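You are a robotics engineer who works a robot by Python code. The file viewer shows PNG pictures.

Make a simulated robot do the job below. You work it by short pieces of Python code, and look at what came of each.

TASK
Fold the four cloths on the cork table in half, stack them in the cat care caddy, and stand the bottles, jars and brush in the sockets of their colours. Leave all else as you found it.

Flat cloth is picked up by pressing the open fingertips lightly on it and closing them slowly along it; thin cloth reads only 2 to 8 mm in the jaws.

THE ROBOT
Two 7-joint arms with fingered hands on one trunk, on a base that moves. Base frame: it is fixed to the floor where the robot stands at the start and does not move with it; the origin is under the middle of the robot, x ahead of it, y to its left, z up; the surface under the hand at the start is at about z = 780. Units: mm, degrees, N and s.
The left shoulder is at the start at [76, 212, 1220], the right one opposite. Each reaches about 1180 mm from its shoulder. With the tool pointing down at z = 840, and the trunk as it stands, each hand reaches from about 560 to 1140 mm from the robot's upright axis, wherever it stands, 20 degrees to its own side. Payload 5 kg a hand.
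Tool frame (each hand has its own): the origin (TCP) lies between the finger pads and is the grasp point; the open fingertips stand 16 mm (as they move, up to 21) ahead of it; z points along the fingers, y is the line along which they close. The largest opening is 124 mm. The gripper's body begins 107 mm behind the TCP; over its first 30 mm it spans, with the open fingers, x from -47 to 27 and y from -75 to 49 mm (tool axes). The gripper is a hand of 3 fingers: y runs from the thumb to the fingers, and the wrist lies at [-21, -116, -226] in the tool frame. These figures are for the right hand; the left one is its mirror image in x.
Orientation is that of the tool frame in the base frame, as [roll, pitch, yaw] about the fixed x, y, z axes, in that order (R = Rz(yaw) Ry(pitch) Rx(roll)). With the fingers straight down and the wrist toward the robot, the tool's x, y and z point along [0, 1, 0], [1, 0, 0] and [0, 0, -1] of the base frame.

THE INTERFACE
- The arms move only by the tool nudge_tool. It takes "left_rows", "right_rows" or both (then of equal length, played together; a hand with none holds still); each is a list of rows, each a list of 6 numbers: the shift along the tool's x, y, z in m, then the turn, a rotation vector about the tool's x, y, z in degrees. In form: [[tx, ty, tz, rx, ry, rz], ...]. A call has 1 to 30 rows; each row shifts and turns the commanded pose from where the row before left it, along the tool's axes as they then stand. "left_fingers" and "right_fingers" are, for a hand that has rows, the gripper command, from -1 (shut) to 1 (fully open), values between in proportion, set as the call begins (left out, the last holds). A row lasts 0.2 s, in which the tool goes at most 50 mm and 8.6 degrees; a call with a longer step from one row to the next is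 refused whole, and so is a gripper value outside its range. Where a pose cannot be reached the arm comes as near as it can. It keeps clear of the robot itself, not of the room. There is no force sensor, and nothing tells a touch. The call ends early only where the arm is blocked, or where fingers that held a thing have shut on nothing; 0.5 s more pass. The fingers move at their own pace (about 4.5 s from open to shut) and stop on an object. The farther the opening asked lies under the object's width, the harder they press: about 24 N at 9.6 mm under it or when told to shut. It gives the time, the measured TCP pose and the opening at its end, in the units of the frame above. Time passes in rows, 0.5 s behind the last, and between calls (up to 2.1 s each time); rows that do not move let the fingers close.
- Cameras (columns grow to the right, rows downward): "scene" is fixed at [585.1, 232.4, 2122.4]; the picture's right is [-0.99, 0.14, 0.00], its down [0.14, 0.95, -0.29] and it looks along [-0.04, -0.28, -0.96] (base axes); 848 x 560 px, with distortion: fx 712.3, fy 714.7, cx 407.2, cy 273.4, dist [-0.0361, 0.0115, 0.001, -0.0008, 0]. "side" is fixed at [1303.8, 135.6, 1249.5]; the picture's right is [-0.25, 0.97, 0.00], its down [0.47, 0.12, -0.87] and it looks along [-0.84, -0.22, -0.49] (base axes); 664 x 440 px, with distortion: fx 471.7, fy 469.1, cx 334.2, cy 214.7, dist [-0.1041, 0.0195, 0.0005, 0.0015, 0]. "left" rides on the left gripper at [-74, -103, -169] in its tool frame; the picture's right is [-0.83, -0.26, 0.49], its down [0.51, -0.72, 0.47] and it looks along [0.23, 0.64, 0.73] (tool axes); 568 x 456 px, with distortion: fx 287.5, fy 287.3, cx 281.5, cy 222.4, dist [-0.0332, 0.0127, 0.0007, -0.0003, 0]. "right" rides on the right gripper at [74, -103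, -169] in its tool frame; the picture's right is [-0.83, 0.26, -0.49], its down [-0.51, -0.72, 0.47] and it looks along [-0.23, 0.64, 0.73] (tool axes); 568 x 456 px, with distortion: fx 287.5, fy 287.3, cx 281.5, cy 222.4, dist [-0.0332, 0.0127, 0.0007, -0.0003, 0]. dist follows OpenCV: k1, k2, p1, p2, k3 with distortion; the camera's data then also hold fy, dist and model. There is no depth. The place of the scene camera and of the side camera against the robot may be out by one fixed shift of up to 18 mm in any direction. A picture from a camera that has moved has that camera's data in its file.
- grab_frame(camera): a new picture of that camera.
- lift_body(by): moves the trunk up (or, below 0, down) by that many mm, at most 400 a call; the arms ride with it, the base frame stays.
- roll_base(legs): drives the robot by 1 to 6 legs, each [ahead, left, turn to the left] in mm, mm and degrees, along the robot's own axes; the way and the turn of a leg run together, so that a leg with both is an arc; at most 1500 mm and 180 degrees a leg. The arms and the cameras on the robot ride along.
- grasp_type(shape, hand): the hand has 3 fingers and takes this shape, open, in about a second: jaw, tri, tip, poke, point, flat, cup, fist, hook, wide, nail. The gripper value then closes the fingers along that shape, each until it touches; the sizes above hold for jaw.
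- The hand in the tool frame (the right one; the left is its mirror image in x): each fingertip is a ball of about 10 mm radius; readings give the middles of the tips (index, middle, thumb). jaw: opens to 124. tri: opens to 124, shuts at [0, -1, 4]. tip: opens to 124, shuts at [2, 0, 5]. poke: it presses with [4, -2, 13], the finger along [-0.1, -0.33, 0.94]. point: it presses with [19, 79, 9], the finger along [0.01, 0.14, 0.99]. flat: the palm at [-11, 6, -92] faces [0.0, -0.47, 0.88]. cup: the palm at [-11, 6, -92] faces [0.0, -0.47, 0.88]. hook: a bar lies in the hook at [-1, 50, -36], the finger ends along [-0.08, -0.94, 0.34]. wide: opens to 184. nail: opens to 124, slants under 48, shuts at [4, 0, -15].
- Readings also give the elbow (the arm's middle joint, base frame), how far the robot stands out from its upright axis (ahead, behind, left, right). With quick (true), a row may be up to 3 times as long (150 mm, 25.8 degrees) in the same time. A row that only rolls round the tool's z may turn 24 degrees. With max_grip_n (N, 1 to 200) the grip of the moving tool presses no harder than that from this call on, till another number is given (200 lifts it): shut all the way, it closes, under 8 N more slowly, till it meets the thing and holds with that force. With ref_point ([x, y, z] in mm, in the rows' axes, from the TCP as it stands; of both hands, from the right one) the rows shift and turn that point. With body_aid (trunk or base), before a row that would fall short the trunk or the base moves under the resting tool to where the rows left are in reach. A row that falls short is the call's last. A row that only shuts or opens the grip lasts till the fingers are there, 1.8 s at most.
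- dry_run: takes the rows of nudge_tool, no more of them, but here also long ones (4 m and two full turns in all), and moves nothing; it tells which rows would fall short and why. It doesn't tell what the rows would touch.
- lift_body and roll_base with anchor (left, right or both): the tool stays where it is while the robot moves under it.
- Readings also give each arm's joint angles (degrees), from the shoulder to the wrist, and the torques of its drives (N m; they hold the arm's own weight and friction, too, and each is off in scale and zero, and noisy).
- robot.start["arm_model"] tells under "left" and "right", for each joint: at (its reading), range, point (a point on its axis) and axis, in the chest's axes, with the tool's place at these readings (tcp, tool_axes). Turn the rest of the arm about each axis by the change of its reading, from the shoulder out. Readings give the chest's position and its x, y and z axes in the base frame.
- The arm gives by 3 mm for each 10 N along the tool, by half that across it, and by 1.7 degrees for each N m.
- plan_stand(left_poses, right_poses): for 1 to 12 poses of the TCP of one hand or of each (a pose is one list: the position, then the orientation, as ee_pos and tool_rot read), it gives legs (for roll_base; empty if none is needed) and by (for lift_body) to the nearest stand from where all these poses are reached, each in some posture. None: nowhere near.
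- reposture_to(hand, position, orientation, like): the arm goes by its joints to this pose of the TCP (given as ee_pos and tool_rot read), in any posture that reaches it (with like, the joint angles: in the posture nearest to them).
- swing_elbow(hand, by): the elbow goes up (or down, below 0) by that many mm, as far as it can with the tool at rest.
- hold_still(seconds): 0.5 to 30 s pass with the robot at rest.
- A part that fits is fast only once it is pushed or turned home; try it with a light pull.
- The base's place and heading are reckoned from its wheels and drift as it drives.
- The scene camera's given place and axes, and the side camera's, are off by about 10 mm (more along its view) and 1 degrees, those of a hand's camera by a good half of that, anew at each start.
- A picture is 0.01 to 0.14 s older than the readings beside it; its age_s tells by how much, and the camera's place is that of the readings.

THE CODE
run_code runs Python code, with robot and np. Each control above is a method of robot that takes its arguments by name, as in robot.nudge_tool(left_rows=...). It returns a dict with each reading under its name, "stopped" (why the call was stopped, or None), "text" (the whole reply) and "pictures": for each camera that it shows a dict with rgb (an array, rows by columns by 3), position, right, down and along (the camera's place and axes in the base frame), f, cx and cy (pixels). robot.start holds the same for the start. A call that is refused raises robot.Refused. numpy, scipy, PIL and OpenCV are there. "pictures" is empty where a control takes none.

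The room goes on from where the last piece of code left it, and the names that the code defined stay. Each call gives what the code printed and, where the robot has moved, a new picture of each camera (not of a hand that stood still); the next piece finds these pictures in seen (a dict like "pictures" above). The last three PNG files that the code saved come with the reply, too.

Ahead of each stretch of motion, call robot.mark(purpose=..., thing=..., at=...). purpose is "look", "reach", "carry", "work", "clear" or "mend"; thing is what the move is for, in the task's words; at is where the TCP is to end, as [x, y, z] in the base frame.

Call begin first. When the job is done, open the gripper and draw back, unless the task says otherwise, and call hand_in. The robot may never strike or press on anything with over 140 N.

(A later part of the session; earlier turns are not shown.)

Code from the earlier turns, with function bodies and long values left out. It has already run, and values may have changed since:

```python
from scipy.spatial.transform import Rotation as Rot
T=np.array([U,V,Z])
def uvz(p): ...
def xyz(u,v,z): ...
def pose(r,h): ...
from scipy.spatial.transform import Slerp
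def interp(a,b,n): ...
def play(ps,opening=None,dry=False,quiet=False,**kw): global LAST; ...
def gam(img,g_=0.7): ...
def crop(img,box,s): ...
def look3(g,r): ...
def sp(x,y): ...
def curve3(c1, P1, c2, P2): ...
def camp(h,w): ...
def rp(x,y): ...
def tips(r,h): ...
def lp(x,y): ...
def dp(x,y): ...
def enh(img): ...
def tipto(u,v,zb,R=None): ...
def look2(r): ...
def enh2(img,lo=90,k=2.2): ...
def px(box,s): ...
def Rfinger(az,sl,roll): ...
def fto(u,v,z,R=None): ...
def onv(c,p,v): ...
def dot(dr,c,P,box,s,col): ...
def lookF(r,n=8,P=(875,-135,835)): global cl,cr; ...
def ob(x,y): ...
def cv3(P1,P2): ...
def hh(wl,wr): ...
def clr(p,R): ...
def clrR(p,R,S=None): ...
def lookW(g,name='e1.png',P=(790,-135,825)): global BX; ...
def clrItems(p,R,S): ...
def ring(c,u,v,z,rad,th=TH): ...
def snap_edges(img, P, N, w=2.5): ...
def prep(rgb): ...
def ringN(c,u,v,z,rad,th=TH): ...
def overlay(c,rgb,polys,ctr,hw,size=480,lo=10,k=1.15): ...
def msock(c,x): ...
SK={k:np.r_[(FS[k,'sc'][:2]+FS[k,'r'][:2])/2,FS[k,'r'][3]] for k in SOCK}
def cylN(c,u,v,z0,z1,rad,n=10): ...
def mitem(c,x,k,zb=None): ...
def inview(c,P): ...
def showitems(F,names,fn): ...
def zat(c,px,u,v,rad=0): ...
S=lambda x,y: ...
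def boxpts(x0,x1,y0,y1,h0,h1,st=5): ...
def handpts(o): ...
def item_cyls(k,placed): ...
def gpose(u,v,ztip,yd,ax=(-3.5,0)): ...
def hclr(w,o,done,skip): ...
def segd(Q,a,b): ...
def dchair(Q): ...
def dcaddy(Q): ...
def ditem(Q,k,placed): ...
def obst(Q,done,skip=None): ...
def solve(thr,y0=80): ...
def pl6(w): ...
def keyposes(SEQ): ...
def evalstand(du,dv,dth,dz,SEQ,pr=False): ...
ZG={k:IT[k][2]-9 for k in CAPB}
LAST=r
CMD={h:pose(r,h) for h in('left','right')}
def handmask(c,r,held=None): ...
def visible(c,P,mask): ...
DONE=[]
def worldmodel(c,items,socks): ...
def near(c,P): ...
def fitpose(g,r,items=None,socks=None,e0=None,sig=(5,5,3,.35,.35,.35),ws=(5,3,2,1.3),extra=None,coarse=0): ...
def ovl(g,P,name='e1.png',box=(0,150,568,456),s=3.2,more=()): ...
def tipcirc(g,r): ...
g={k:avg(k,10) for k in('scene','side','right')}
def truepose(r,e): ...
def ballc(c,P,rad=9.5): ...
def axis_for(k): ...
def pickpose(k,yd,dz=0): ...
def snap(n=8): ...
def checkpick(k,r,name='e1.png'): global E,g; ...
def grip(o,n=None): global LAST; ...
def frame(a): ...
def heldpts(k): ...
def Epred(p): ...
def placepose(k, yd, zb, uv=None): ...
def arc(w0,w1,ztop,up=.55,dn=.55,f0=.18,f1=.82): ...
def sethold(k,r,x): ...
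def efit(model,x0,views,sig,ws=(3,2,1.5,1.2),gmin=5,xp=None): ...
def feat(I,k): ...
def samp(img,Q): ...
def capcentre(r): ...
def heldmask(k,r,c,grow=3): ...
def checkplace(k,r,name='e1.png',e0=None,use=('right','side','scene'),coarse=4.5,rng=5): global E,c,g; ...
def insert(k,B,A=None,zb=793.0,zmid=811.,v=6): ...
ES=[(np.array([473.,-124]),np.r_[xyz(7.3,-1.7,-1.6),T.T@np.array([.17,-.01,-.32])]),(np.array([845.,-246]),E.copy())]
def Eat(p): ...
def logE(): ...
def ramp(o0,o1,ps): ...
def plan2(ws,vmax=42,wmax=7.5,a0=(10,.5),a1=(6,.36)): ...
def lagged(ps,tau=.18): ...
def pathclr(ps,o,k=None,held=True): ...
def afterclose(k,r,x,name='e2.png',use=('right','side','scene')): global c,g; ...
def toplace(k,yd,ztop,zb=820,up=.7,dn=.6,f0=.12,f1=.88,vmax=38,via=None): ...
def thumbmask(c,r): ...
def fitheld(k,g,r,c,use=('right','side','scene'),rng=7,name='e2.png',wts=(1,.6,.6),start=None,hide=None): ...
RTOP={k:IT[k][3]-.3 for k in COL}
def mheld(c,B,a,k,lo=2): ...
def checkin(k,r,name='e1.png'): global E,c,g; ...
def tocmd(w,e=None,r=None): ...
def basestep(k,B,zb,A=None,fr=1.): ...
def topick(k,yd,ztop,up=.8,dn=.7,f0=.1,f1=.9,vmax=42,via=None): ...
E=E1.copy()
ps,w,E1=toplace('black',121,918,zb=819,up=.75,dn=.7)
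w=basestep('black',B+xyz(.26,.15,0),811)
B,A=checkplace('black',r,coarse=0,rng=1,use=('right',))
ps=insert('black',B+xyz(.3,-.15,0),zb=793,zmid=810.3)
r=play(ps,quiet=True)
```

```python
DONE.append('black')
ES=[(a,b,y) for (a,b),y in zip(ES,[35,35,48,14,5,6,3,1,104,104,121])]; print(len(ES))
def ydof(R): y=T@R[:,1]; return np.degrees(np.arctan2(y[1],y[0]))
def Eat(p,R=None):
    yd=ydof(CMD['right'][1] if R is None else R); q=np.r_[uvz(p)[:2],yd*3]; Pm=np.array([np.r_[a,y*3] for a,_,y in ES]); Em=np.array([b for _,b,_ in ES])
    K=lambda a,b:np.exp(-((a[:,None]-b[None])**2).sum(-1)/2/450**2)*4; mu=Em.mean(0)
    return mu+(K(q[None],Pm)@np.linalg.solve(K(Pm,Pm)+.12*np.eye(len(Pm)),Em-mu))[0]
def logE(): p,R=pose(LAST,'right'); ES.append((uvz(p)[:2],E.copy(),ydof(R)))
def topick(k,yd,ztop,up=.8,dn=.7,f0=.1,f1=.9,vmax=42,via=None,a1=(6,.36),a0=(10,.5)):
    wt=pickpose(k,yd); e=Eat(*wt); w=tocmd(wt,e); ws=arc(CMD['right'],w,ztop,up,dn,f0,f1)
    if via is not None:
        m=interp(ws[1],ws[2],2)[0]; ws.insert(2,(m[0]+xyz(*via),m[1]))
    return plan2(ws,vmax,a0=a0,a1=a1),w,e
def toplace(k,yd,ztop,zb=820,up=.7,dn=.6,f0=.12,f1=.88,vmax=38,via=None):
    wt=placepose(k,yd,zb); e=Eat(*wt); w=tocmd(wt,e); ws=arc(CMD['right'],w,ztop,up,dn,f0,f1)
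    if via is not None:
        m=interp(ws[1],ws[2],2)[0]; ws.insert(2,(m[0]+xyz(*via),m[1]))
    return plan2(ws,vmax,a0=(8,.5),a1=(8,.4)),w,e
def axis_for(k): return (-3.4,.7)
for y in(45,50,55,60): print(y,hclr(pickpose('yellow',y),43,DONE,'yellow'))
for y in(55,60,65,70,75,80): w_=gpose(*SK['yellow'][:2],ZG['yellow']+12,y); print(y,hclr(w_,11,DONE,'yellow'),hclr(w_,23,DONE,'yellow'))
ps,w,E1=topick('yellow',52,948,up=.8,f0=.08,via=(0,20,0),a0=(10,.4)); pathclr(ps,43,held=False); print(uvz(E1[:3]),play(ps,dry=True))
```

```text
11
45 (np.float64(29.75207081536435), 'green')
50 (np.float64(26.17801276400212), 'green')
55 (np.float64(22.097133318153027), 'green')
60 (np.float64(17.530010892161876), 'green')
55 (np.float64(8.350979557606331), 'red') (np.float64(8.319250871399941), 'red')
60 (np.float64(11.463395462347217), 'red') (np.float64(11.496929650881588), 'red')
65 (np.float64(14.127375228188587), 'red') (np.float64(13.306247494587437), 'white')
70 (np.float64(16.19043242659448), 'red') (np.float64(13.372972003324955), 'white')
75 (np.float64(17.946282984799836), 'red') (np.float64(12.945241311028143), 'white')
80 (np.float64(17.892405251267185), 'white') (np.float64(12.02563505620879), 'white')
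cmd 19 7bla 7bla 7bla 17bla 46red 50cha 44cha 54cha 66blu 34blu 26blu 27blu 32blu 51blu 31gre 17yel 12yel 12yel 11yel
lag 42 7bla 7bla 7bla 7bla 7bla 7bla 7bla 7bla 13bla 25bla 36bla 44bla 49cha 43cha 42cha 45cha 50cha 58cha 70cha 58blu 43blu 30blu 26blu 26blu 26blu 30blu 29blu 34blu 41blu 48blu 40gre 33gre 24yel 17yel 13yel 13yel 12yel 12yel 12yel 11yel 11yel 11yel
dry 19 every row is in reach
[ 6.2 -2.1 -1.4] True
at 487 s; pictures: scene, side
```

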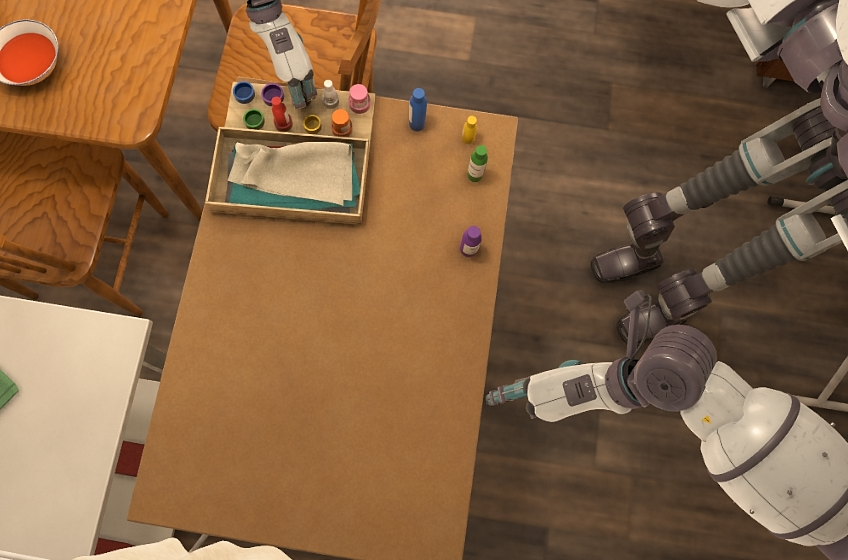

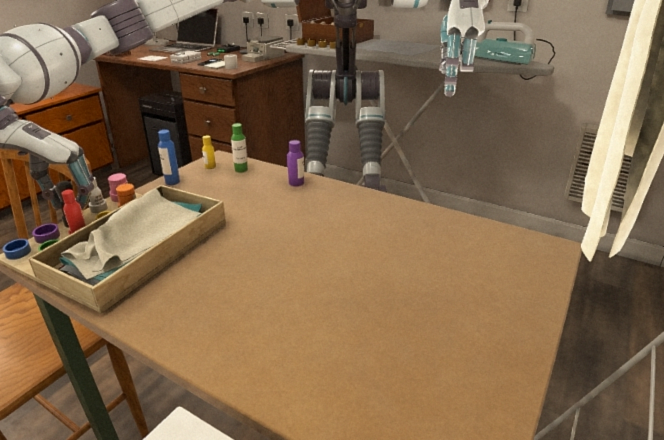

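```python
robot.mark(purpose='clear',thing='brush',at=(CMD['right'][0]+[0,0,85]).tolist())
r=grip(43)
robot.mark(purpose='reach',thing='yellow bottle',at=w[0].tolist())
r=play(ps); E=E1.copy()
x=checkpick('yellow',r); logE()
```

```text
t 488.3 None opening 41.8 [[8.1, 31.4, 5.2], [-14.6, 30.5, 4.8], [-0.1, -33.7, 4.2]] dev [0.2 0.3 0.8]
t 492.6 stopped None base [-215.3, -210.3, 11.4] chest [-159.1, -200.2, 1234.2]
  left [ 300.6  242.4 1021.3] dev [-0.7 -0.3  0.3] [0. 0. 0.] open 0.0 q [122, 68, -91, 131, 60, -73, 65] elb [-196.  436. 1238.]
  right [ 463.4 -281.7  856.5] dev [ 0.2  0.9 -0.1] [ 0.1  0.1 -0.1] open 41.8 q [78, 86, -71, 136, 50, -46, 39] elb [ 303. -803. 1187.]
true-told [ 7.5 -2.4 -1.9] rot [-0.2, 0.07, -0.17] sd [0.17, 0.09, 0.2] edges 212 / 223 mad 0.26 ['yellow', 'purple', 'green', 'blue'] ['yellow', 'purple', 'green', 'blue']
yellow seen at [ 472.8 -286.3] model [ 472.7 -286.3] sd [0.1 0.1] axis in tool [-2.8 -0.6  3.5] want [-3.4  0.7] 4.5 tilt [-0.004, -0.004]
at 493 s; pictures: scene, right, side, e1.png
```

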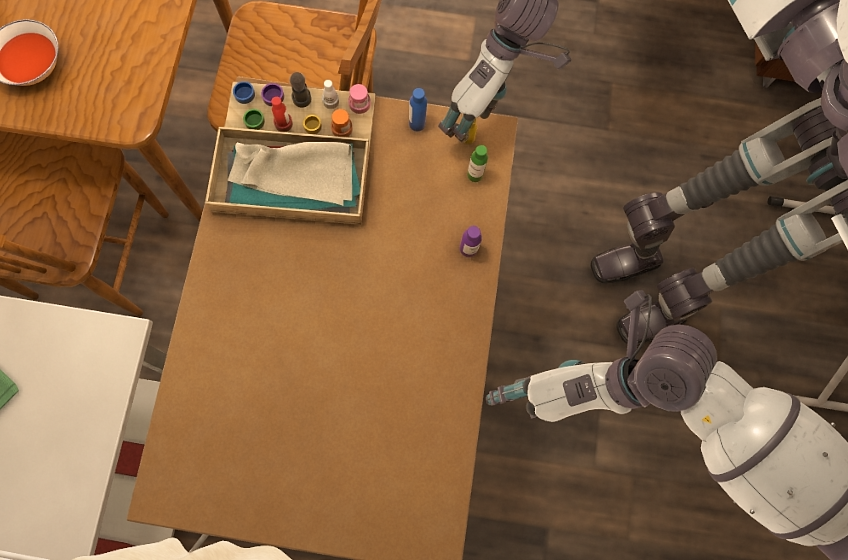

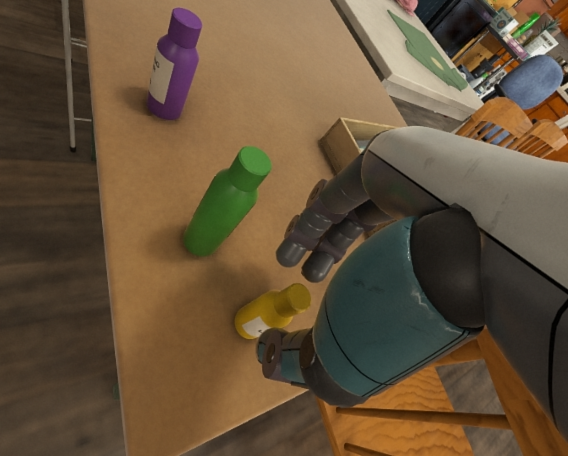

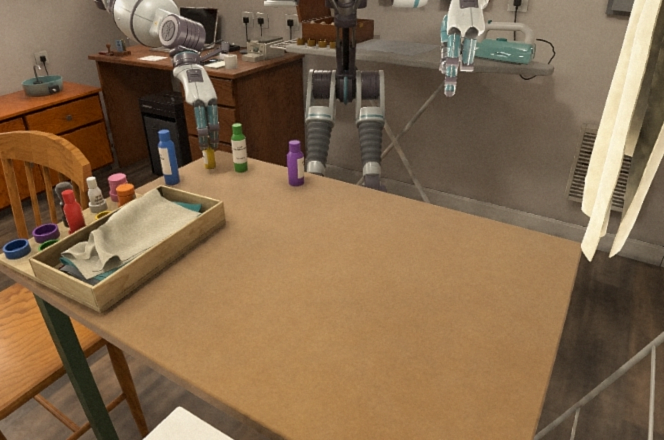

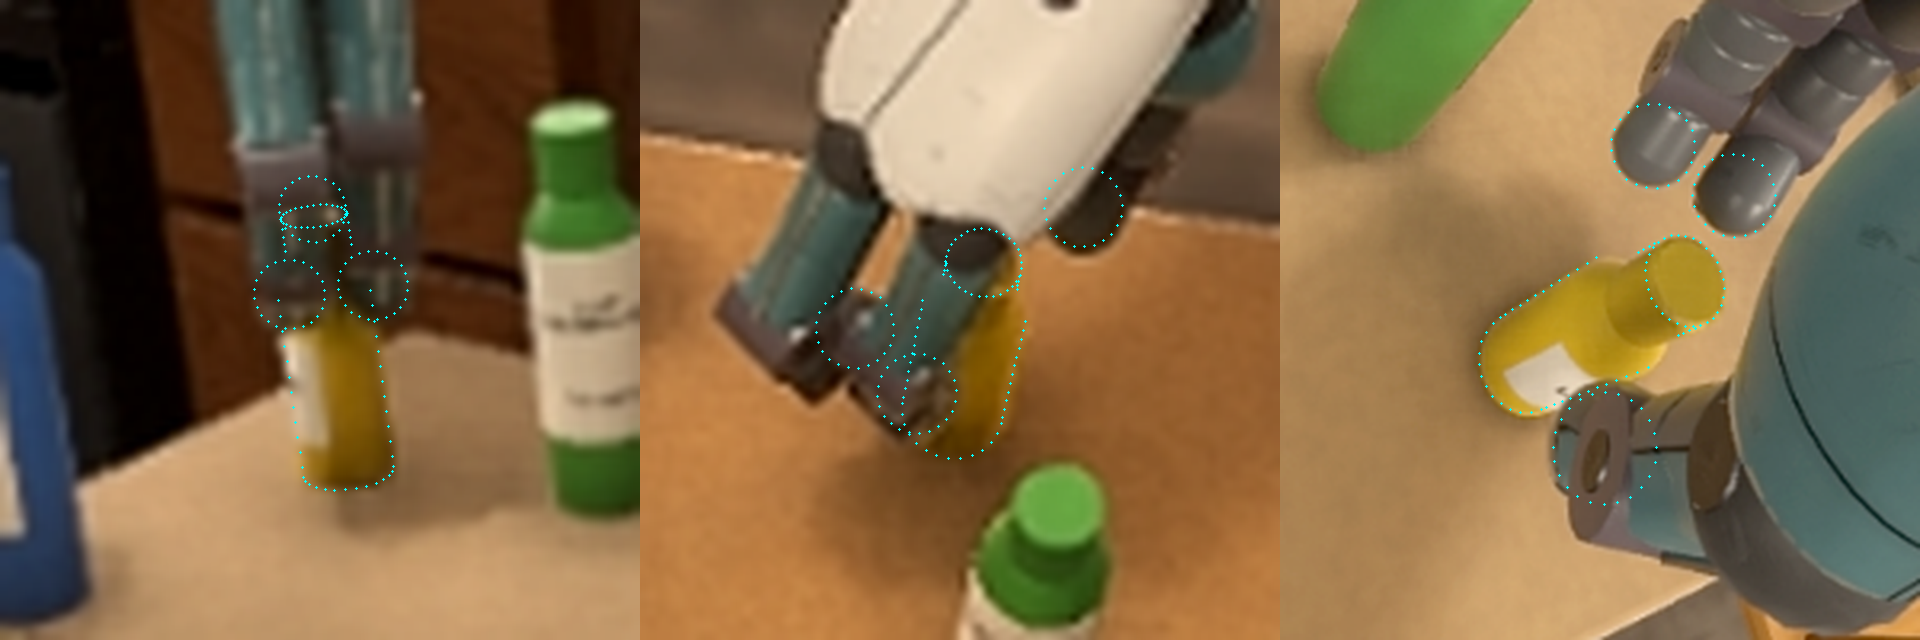

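```python
r=grip(0,10)
B,A=afterclose('yellow',r,x)
def arc2(w0,w1,ztop,vias,up=.7,dn=.6):
    sl=Slerp([0,1],Rot.from_matrix([w0[1],w1[1]])); o=[(np.r_[w0[0][:2],w0[0][2]+up*(ztop-w0[0][2])],w0[1])]
    for f,dv,dz in vias:
        p=w0[0]+(w1[0]-w0[0])*f+xyz(*dv,0); p[2]=ztop+dz; o.append((p,sl(min(1,f*1.05)).as_matrix()))
    return o+[(np.r_[w1[0][:2],w1[0][2]+dn*(ztop-w1[0][2])],w1[1]),w1]
def toplace2(k,yd,ztop,vias,zb=818,up=.7,dn=.6,vmax=38):
    wt=placepose(k,yd,zb); e=Eat(*wt); w=tocmd(wt,e); return plan2(arc2(CMD['right'],w,ztop,vias,up,dn),vmax,a0=(8,.5),a1=(8,.4)),w,e
ps,w,E1=toplace2('yellow',72,945,[(.08,(0,16),-6),(.33,(0,42),0),(.62,(0,28),0),(.9,(0,5),0)],up=.6,dn=.7); pathclr(ps,11,'yellow'); print(play(ps,dry=True))
```

```text
t 494.7 None opening 5.3 [[9.4, 11.1, 5.4], [-15.9, 12.0, 6.8], [0.5, -16.5, 4.5]] dev [0.2 1.4 0.8]
yellow coarse [0.0, -3.0, 0.0, 1.0, 0.0] base in tool [-2.8 -1.9 74.1] cap [-3.1 -0.5] tips say [-3.7  0.1] sd [0.22, 0.26, 0.5, 0.27, 0.36] 
 lean deg (u,v) [1. 1.] base [ 471.8 -287.2  781.4] off socket [-316.2  -33.7]
cmd 16 25gre 26gre 30gre 36gre 50*gre 42*blu 37*blu 39blu 41*cad 28*cad 24*ora 24*ora 29*ora 24*cad 22red 19red
lag 36 25gre 25gre 25gre 25gre 25gre 28gre 29gre 30gre 34gre 41gre 47gre 48blu 43*blu 38*blu 34*blu 32*blu 34*blu 40blu 44blu 38*cad 30*cad 28*cad 25*ora 24*ora 23*ora 20*ora 18*ora 20*ora 23*ora 23*cad 23*cad 23red 21red 20red 19red 19red
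dry 16 every row is in reach
True
at 495 s; pictures: scene, right, side, e2.png
```

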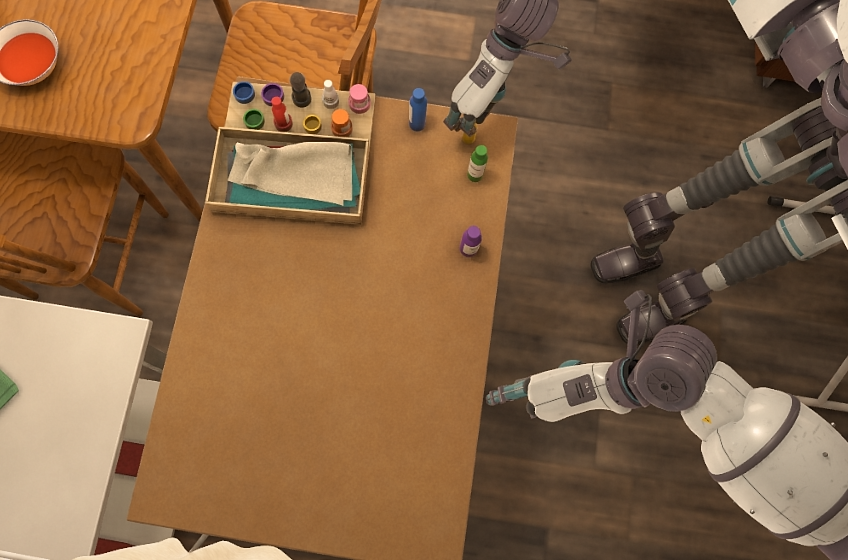

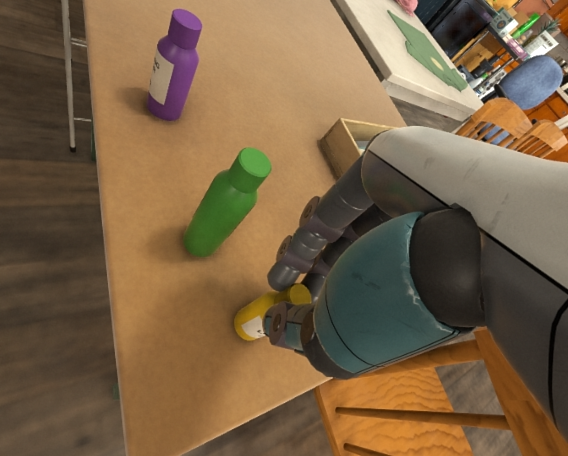

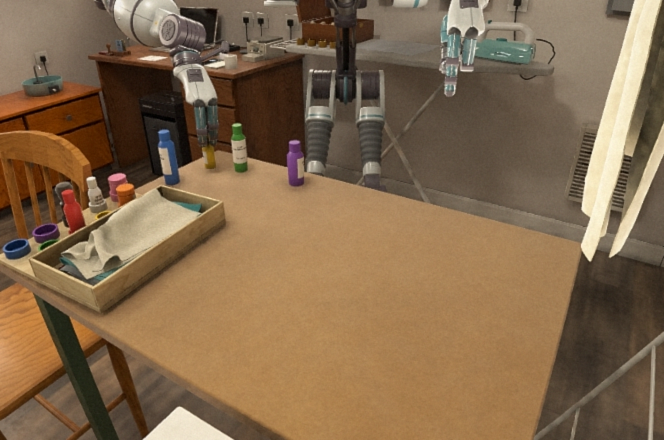

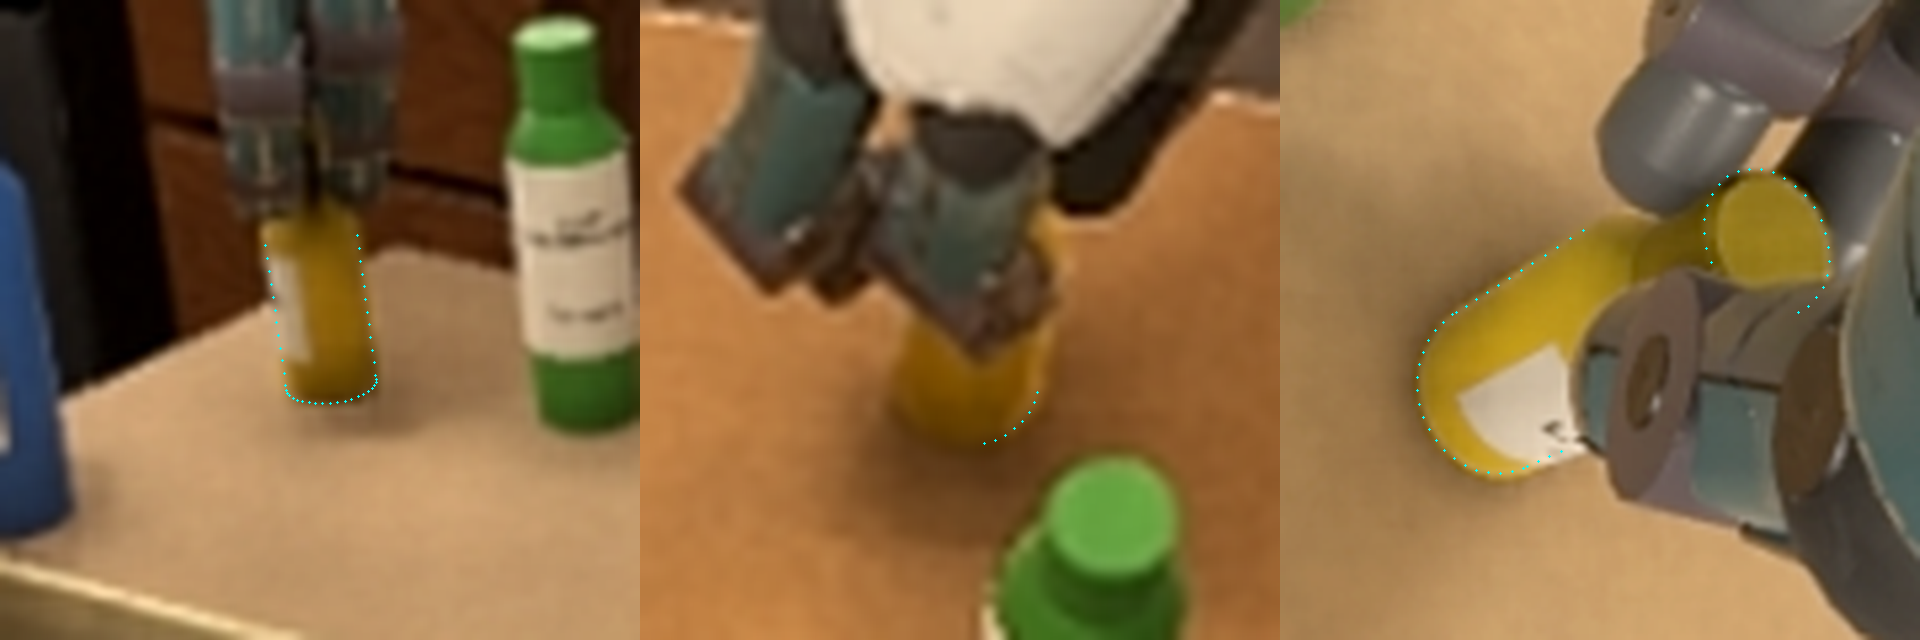

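```python
RTOP['yellow']=8.2
robot.mark(purpose='carry',thing='yellow bottle',at=(w[0]-[0,0,25]).tolist())
r=play(ps); print(r['right_fingertips'])
B,A=checkplace('yellow',r,e0=E1); logE()
```

```text
t 498.4 stopped None base [-215.3, -210.3, 11.4] chest [-159.0, -200.1, 1235.0]
  left [ 300.7  242.4 1021.1] dev [-0.6 -0.3  0.1] [0. 0. 0.] open 0.0 q [122, 68, -91, 131, 60, -73, 65] elb [-196.  436. 1239.]
  right [ 782.9 -247.7  896.2] dev [0.8 0.9 0.4] [-0.1 -0.   0.1] open 4.9 q [91, 61, -63, 80, 97, -57, -34] elb [ 425. -654. 1121.]
[[7.7, 10.5, 5.0], [-16.0, 10.5, 6.0], [0.5, -16.5, 4.5]]
true-told [ 4.  -2.9 -5.1] rot [-0.37, 0.27, -0.13] sd [0.36, 0.5, 0.97] edges 94 / 109 mad 0.09 [] ['yellow', 'purple', 'green', 'blue']
yellow coarse [1.0, -2.0, 0.0, 2.0, 0.0] base in tool [-1.8 -3.3 74.1] cap [-2.3 -0.3] tips say [-4.1 -0.8] sd [0.21, 0.23, 0.46, 0.26, 0.34] 
 lean deg (u,v) [0.7 1.1] base [ 788.2 -252.9  817. ] off socket [0.1 0.5]
at 498 s; pictures: scene, right, side, e3.png, e1.png
```

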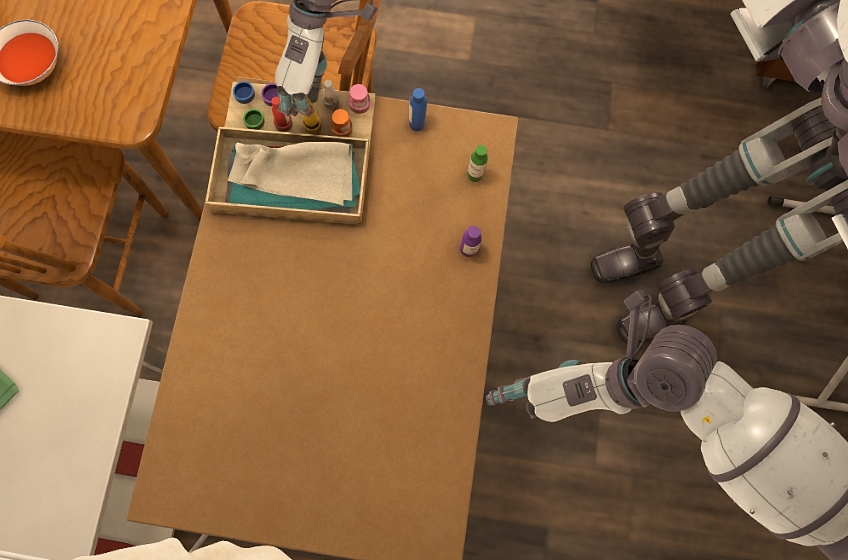

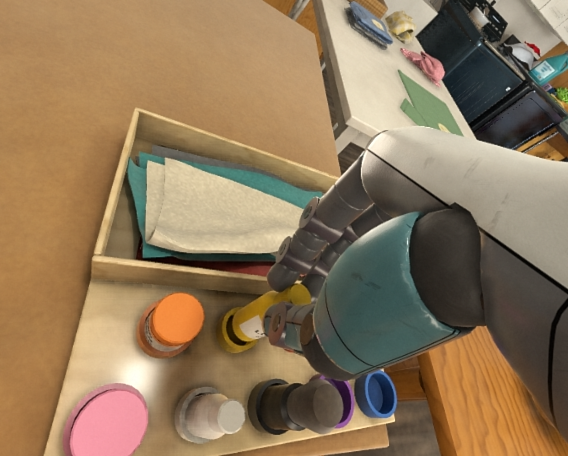

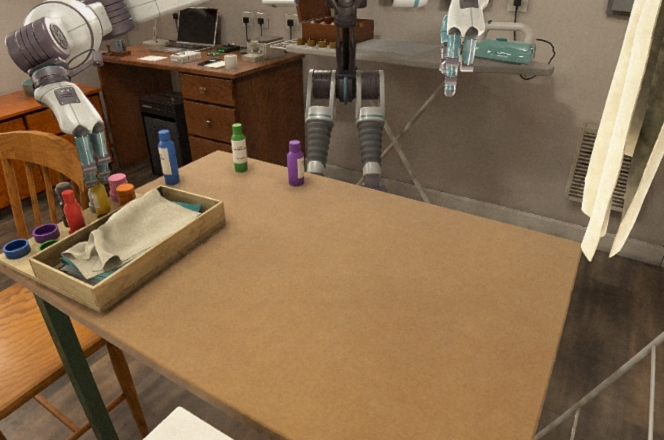

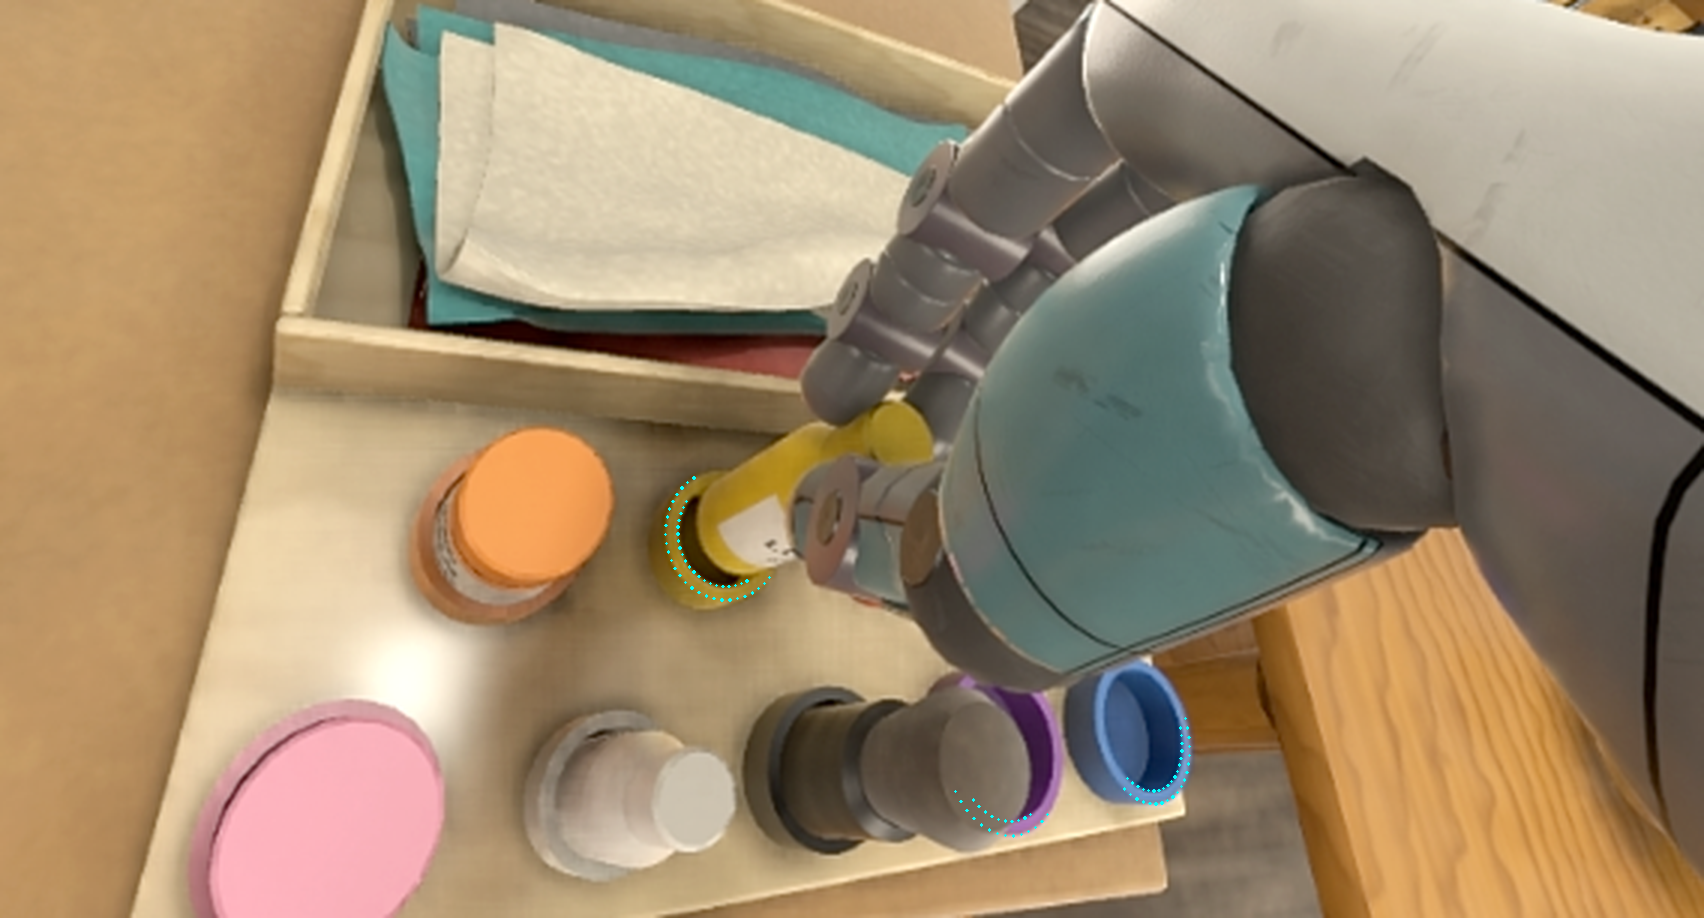

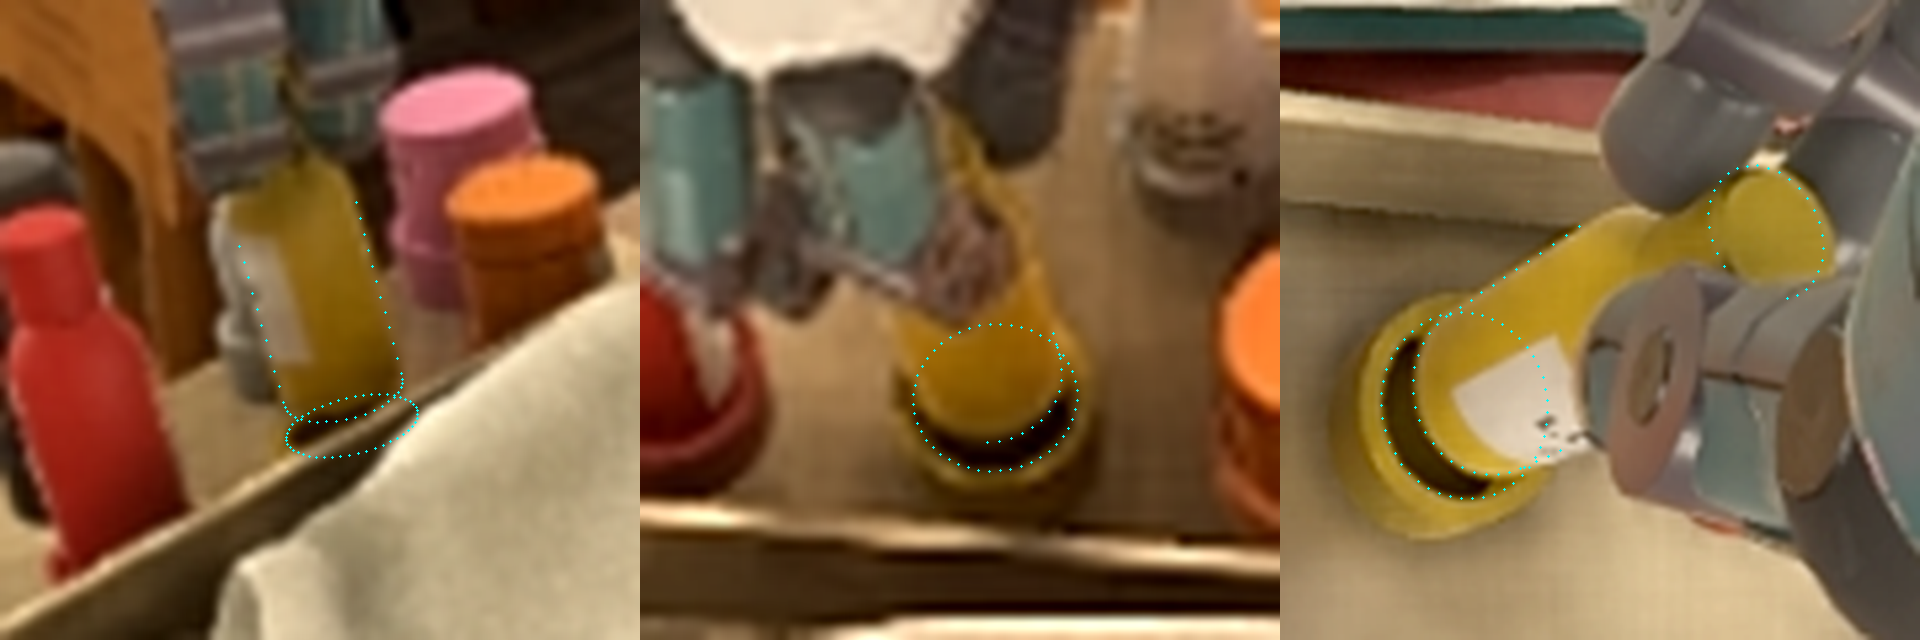

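```python
DEV0=xyz(.4,.35,.5)
ps=insert('yellow',B,A=A,zb=793,zmid=811.5)
print(hclr((ps['right'][-1][0]+E[:3],ps['right'][-1][1]),8,DONE,'yellow'))
r=play(ps,quiet=True); checkin('yellow',r)
```

```text
(np.float64(16.539761101381508), 'red')
base by hand pose [ 788.8 -253.   793.5] [0.8 0.4] dev [1.1 1.  1. ] [[7.7, 10.5, 5.0], [-16.0, 10.5, 6.0], [0.5, -16.5, 4.5]] [32.23, 14.85, 16.92, 6.3, 0.82, 0.99, 0.23]
at 500 s; pictures: scene, right, side, e1.png
```

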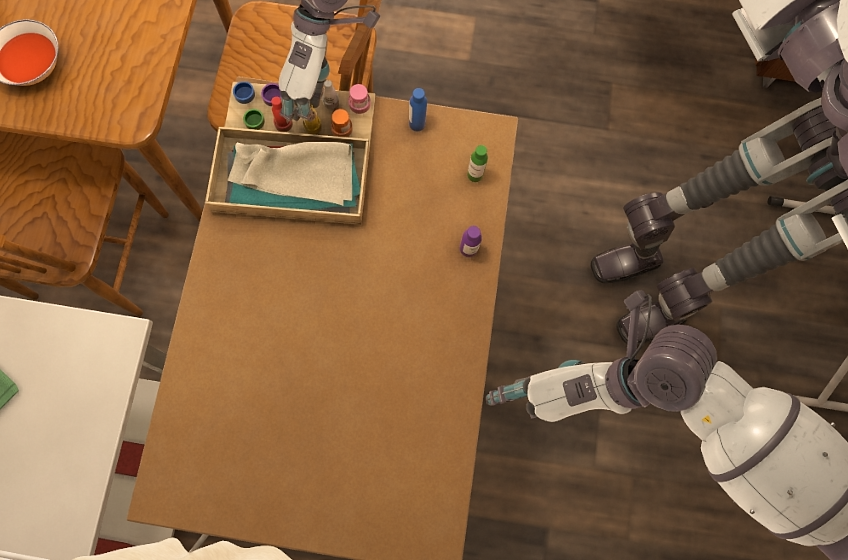

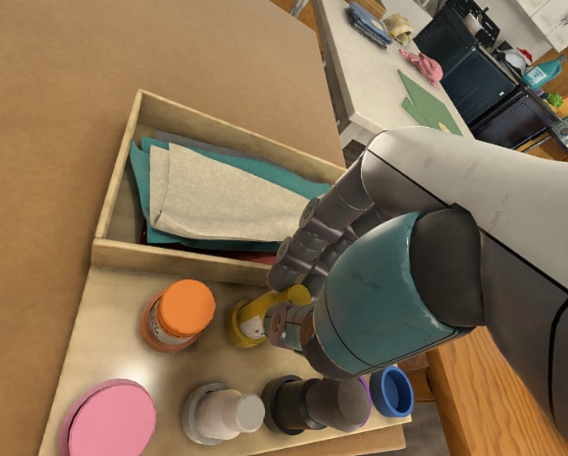

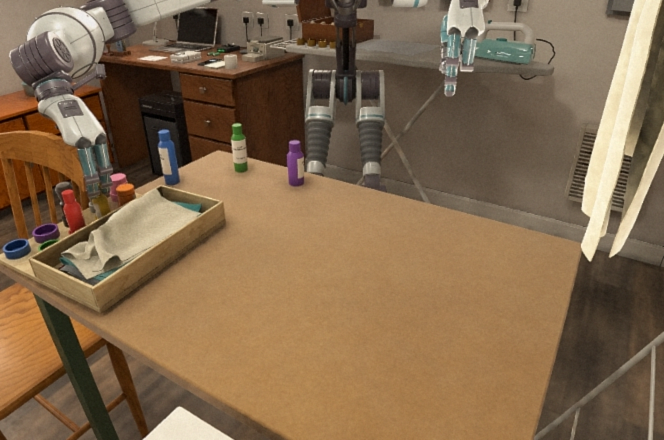

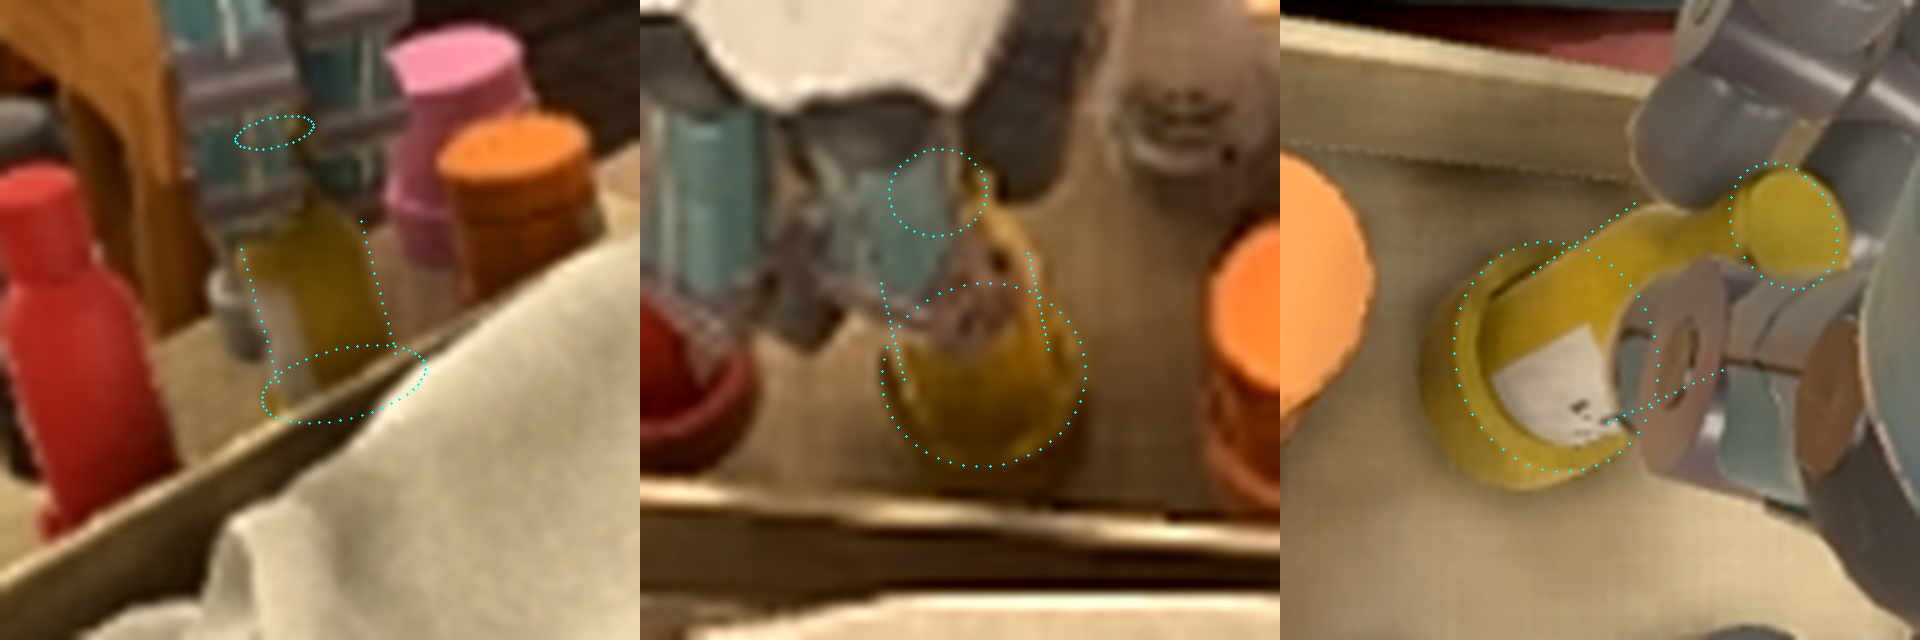

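```python
DONE.append('yellow')
ps,w,E1=topick('purple',66,922,up=.75,dn=.8,f0=.08,f1=.93,a1=(5,.33)); pathclr(ps,(22,35),held=False); print(uvz(E1[:3]),play(ps,dry=True))
for y in(50,55,60,65): w_=gpose(*SK['purple'][:2],ZG['purple']+12,y); print(y,hclr(w_,14,DONE,'purple'),hclr(w_,28,DONE,'purple'))
```

```text
cmd 17 3yel 8yel 25yel 39yel 60ora 60cad 63cad 76cad 81gre 69gre 49pur 26pur 22pur 9pur 7pur 6pur 5pur
lag 38 2yel 4yel 5yel 7yel 9yel 14yel 20yel 25yel 34yel 43yel 57yel 60cad 60cad 61cad 62cad 65cad 73cad 78cad 84cad 77gre 71gre 69gre 59pur 42pur 30pur 24pur 21pur 16pur 11pur 7pur 6pur 6pur 6pur 6pur 6pur 6pur 5pur 5pur
dry 17 every row is in reach
[ 7.4 -2.1 -2.1] True
50 (np.float64(14.905287179579632), 'black') (np.float64(14.90841378710196), 'black')
55 (np.float64(17.534118227402708), 'black') (np.float64(17.47047404712803), 'black')
60 (np.float64(20.06150940205227), 'black') (np.float64(20.051707539217958), 'black')
65 (np.float64(18.84620769600958), 'red') (np.float64(18.87429723643364), 'red')
at 500 s; pictures: scene, side
```

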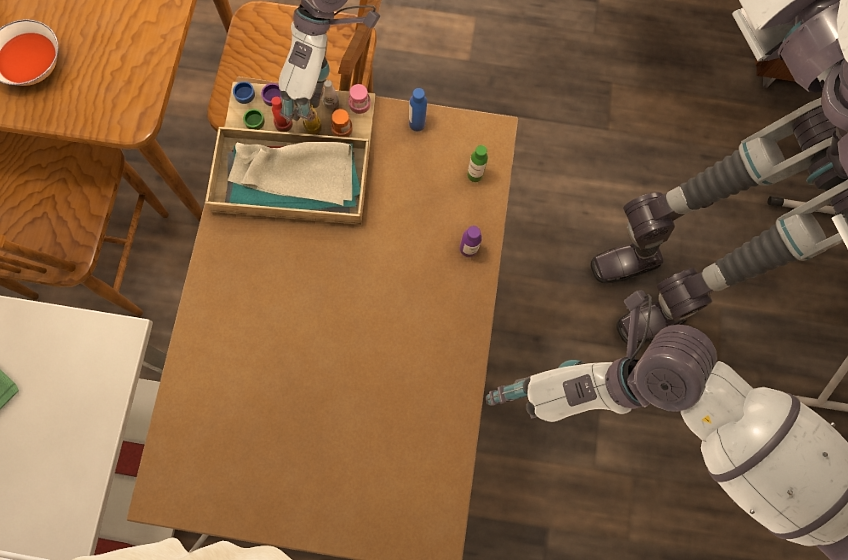

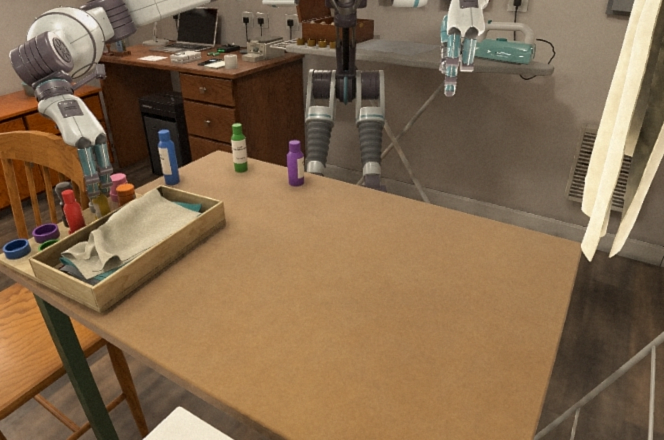

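```python
robot.mark(purpose='clear',thing='yellow bottle',at=(CMD['right'][0]+[0,0,35]).tolist())
r=grip(22)
robot.mark(purpose='reach',thing='purple bottle',at=w[0].tolist())
r=play(ps,opening=37); E=E1.copy()
x=checkpick('purple',r)
```

```text
t 501.5 None opening 21.7 [[9.3, 20.3, 5.9], [-15.4, 20.7, 5.1], [0.2, -22.9, 4.3]] dev [1.  1.  1.1]
t 505.3 stopped None base [-215.3, -210.3, 11.4] chest [-159.1, -200.2, 1234.3]
  left [ 300.7  242.4 1021.1] dev [-0.6 -0.3  0.1] [0. 0. 0.] open 0.0 q [122, 68, -91, 131, 60, -73, 65] elb [-196.  436. 1238.]
  right [428.7 -47.7 877.8] dev [0.6 1.8 0.6] [-0.1  0.   0.1] open 33.8 q [88, 53, -72, 128, 50, -64, 37] elb [ 438. -603. 1075.]
true-told [ 8.4 -0.4 -4.1] rot [-0.26, -0.1, -0.49] sd [0.71, 0.13, 1.02] edges 60 / 63 mad 0.39 ['purple'] ['green']
purple seen at [439.2 -52.1] model [439.3 -52. ] sd [0.2 0.1] axis in tool [-3.6 -2.7  2.6] want [-3.4  0.7] 4.5 tilt [0.0, -0.004]
at 505 s; pictures: scene, right, side, e1.png
```

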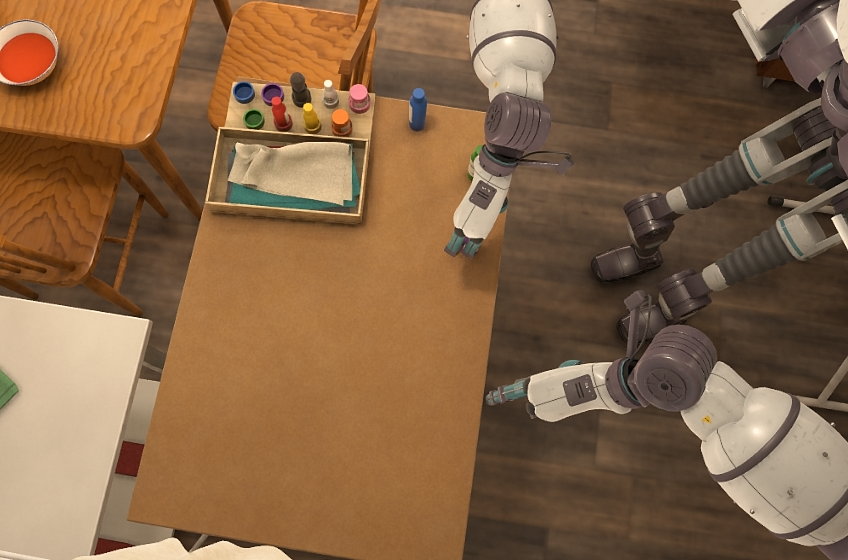

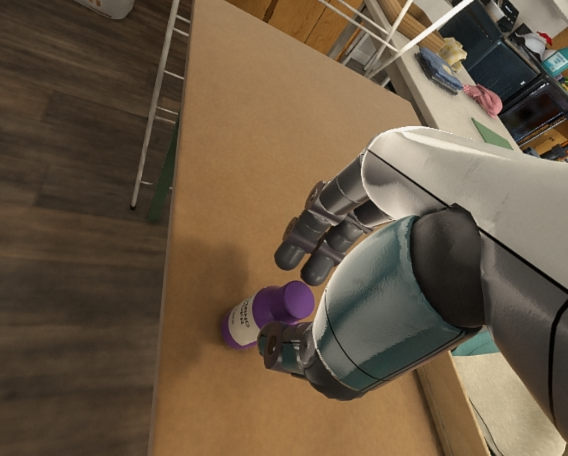

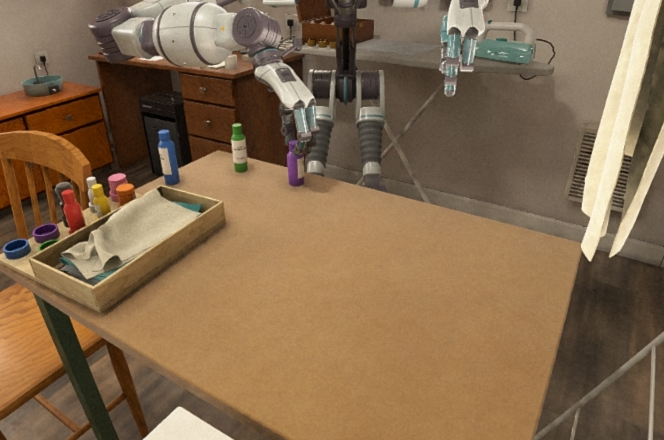

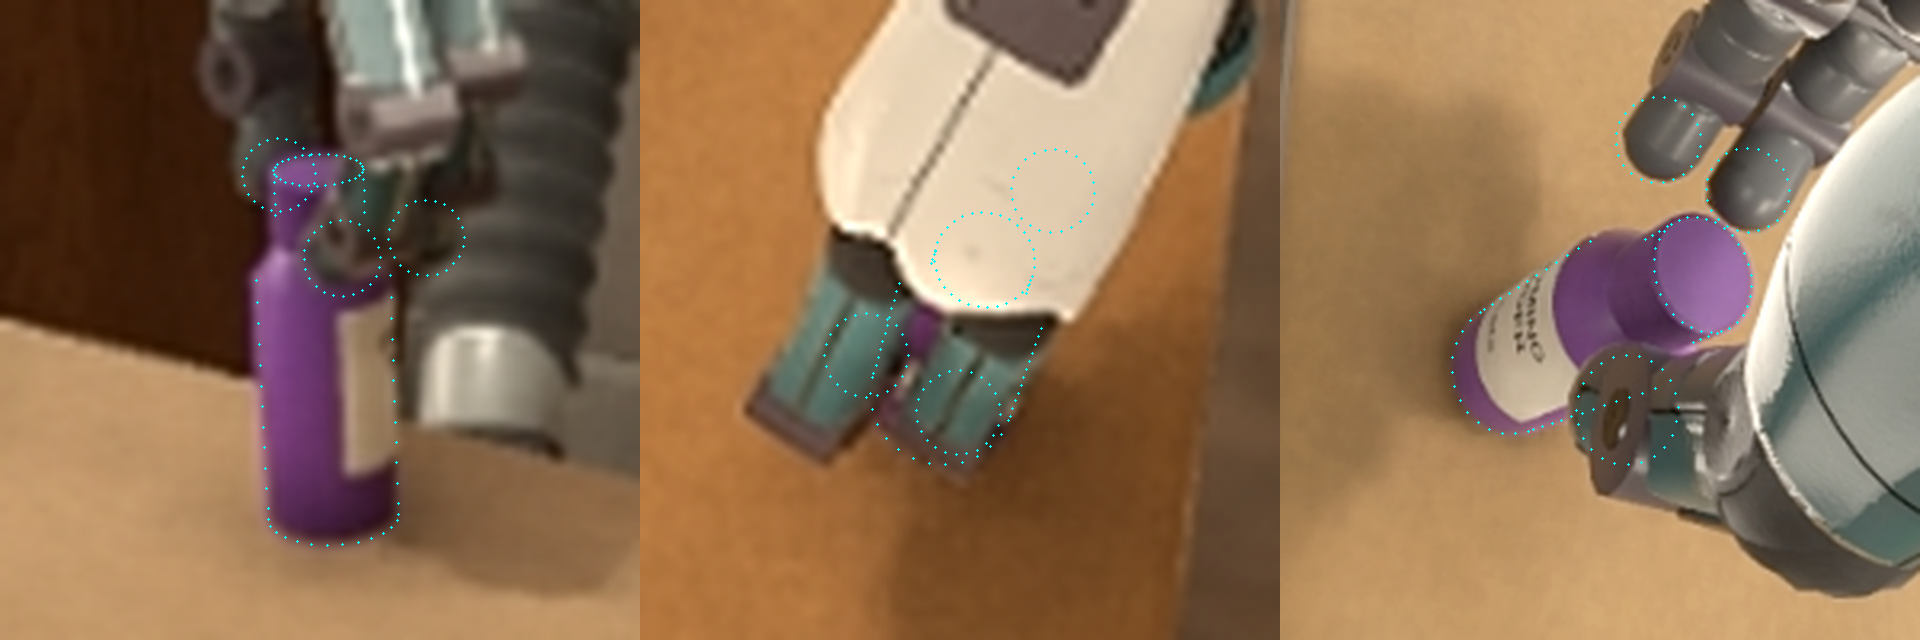

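```python
E[:3]+=CMD['right'][1]@np.array([.4,-.5,-1.0]); logE()
p,R=CMD['right']; w=(p+R@np.array([0,-2.6,0]),R)
r=play({'right':[w]*5},opening=0,quiet=True,max_grip_n=10); print(r['right_opening'],r['right_fingertips'])
RTOP['purple']=11.3
B,A=afterclose('purple',r,x,use=('right','side'))
ps,w,E1=toplace2('purple',60,985,[(.1,(0,0),-25),(.45,(0,0),-6),(.75,(0,-6),0),(.93,(0,-2),-2)],up=.45,dn=.75); pathclr(ps,14,'purple'); print(play(ps,dry=True))
```

```text
16.3 [[8.4, 17.4, 5.0], [-16.4, 19.5, 5.3], [1.5, -16.5, 2.5]]
purple coarse [0.0, -1.0, 0.0, 0.0, -1.0] base in tool [-3.  -0.5 92.9] cap [-2.9  0.9] tips say [-5.3  2.5] sd [0.27, 0.23, 0.49, 0.29, 0.57] 
 lean deg (u,v) [0.3 1.1] base [438.5 -53.5 781.7] off socket [-443.2  252.6]
cmd 21 75gre 78gre 87gre 98gre 100gre 95*gre 99*gre 88*cad 66*cad 49*cad 41*cad 43*cad 43*yel 16*yel 15*yel 10*red 12*bla 27*bla 27*bla 27*bla 27*bla
lag 46 73gre 74gre 74gre 76gre 78gre 81gre 85gre 89gre 92gre 95gre 98gre 97gre 96*gre 95*gre 97*gre 101*gre 94*cad 82*cad 71*cad 62*cad 55*cad 45*cad 41*cad 41*cad 42*cad 43*cad 43*cad 35*yel 20*yel 15*yel 15*yel 15*yel 13*red 9*red 6*bla 9*bla 16*bla 21*bla 23*bla 25*bla 26*bla 26*bla 27*bla 27*bla 27*bla 27*bla
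dry 21 every row is in reach
True
at 507 s; pictures: scene, right, side, e2.png
```

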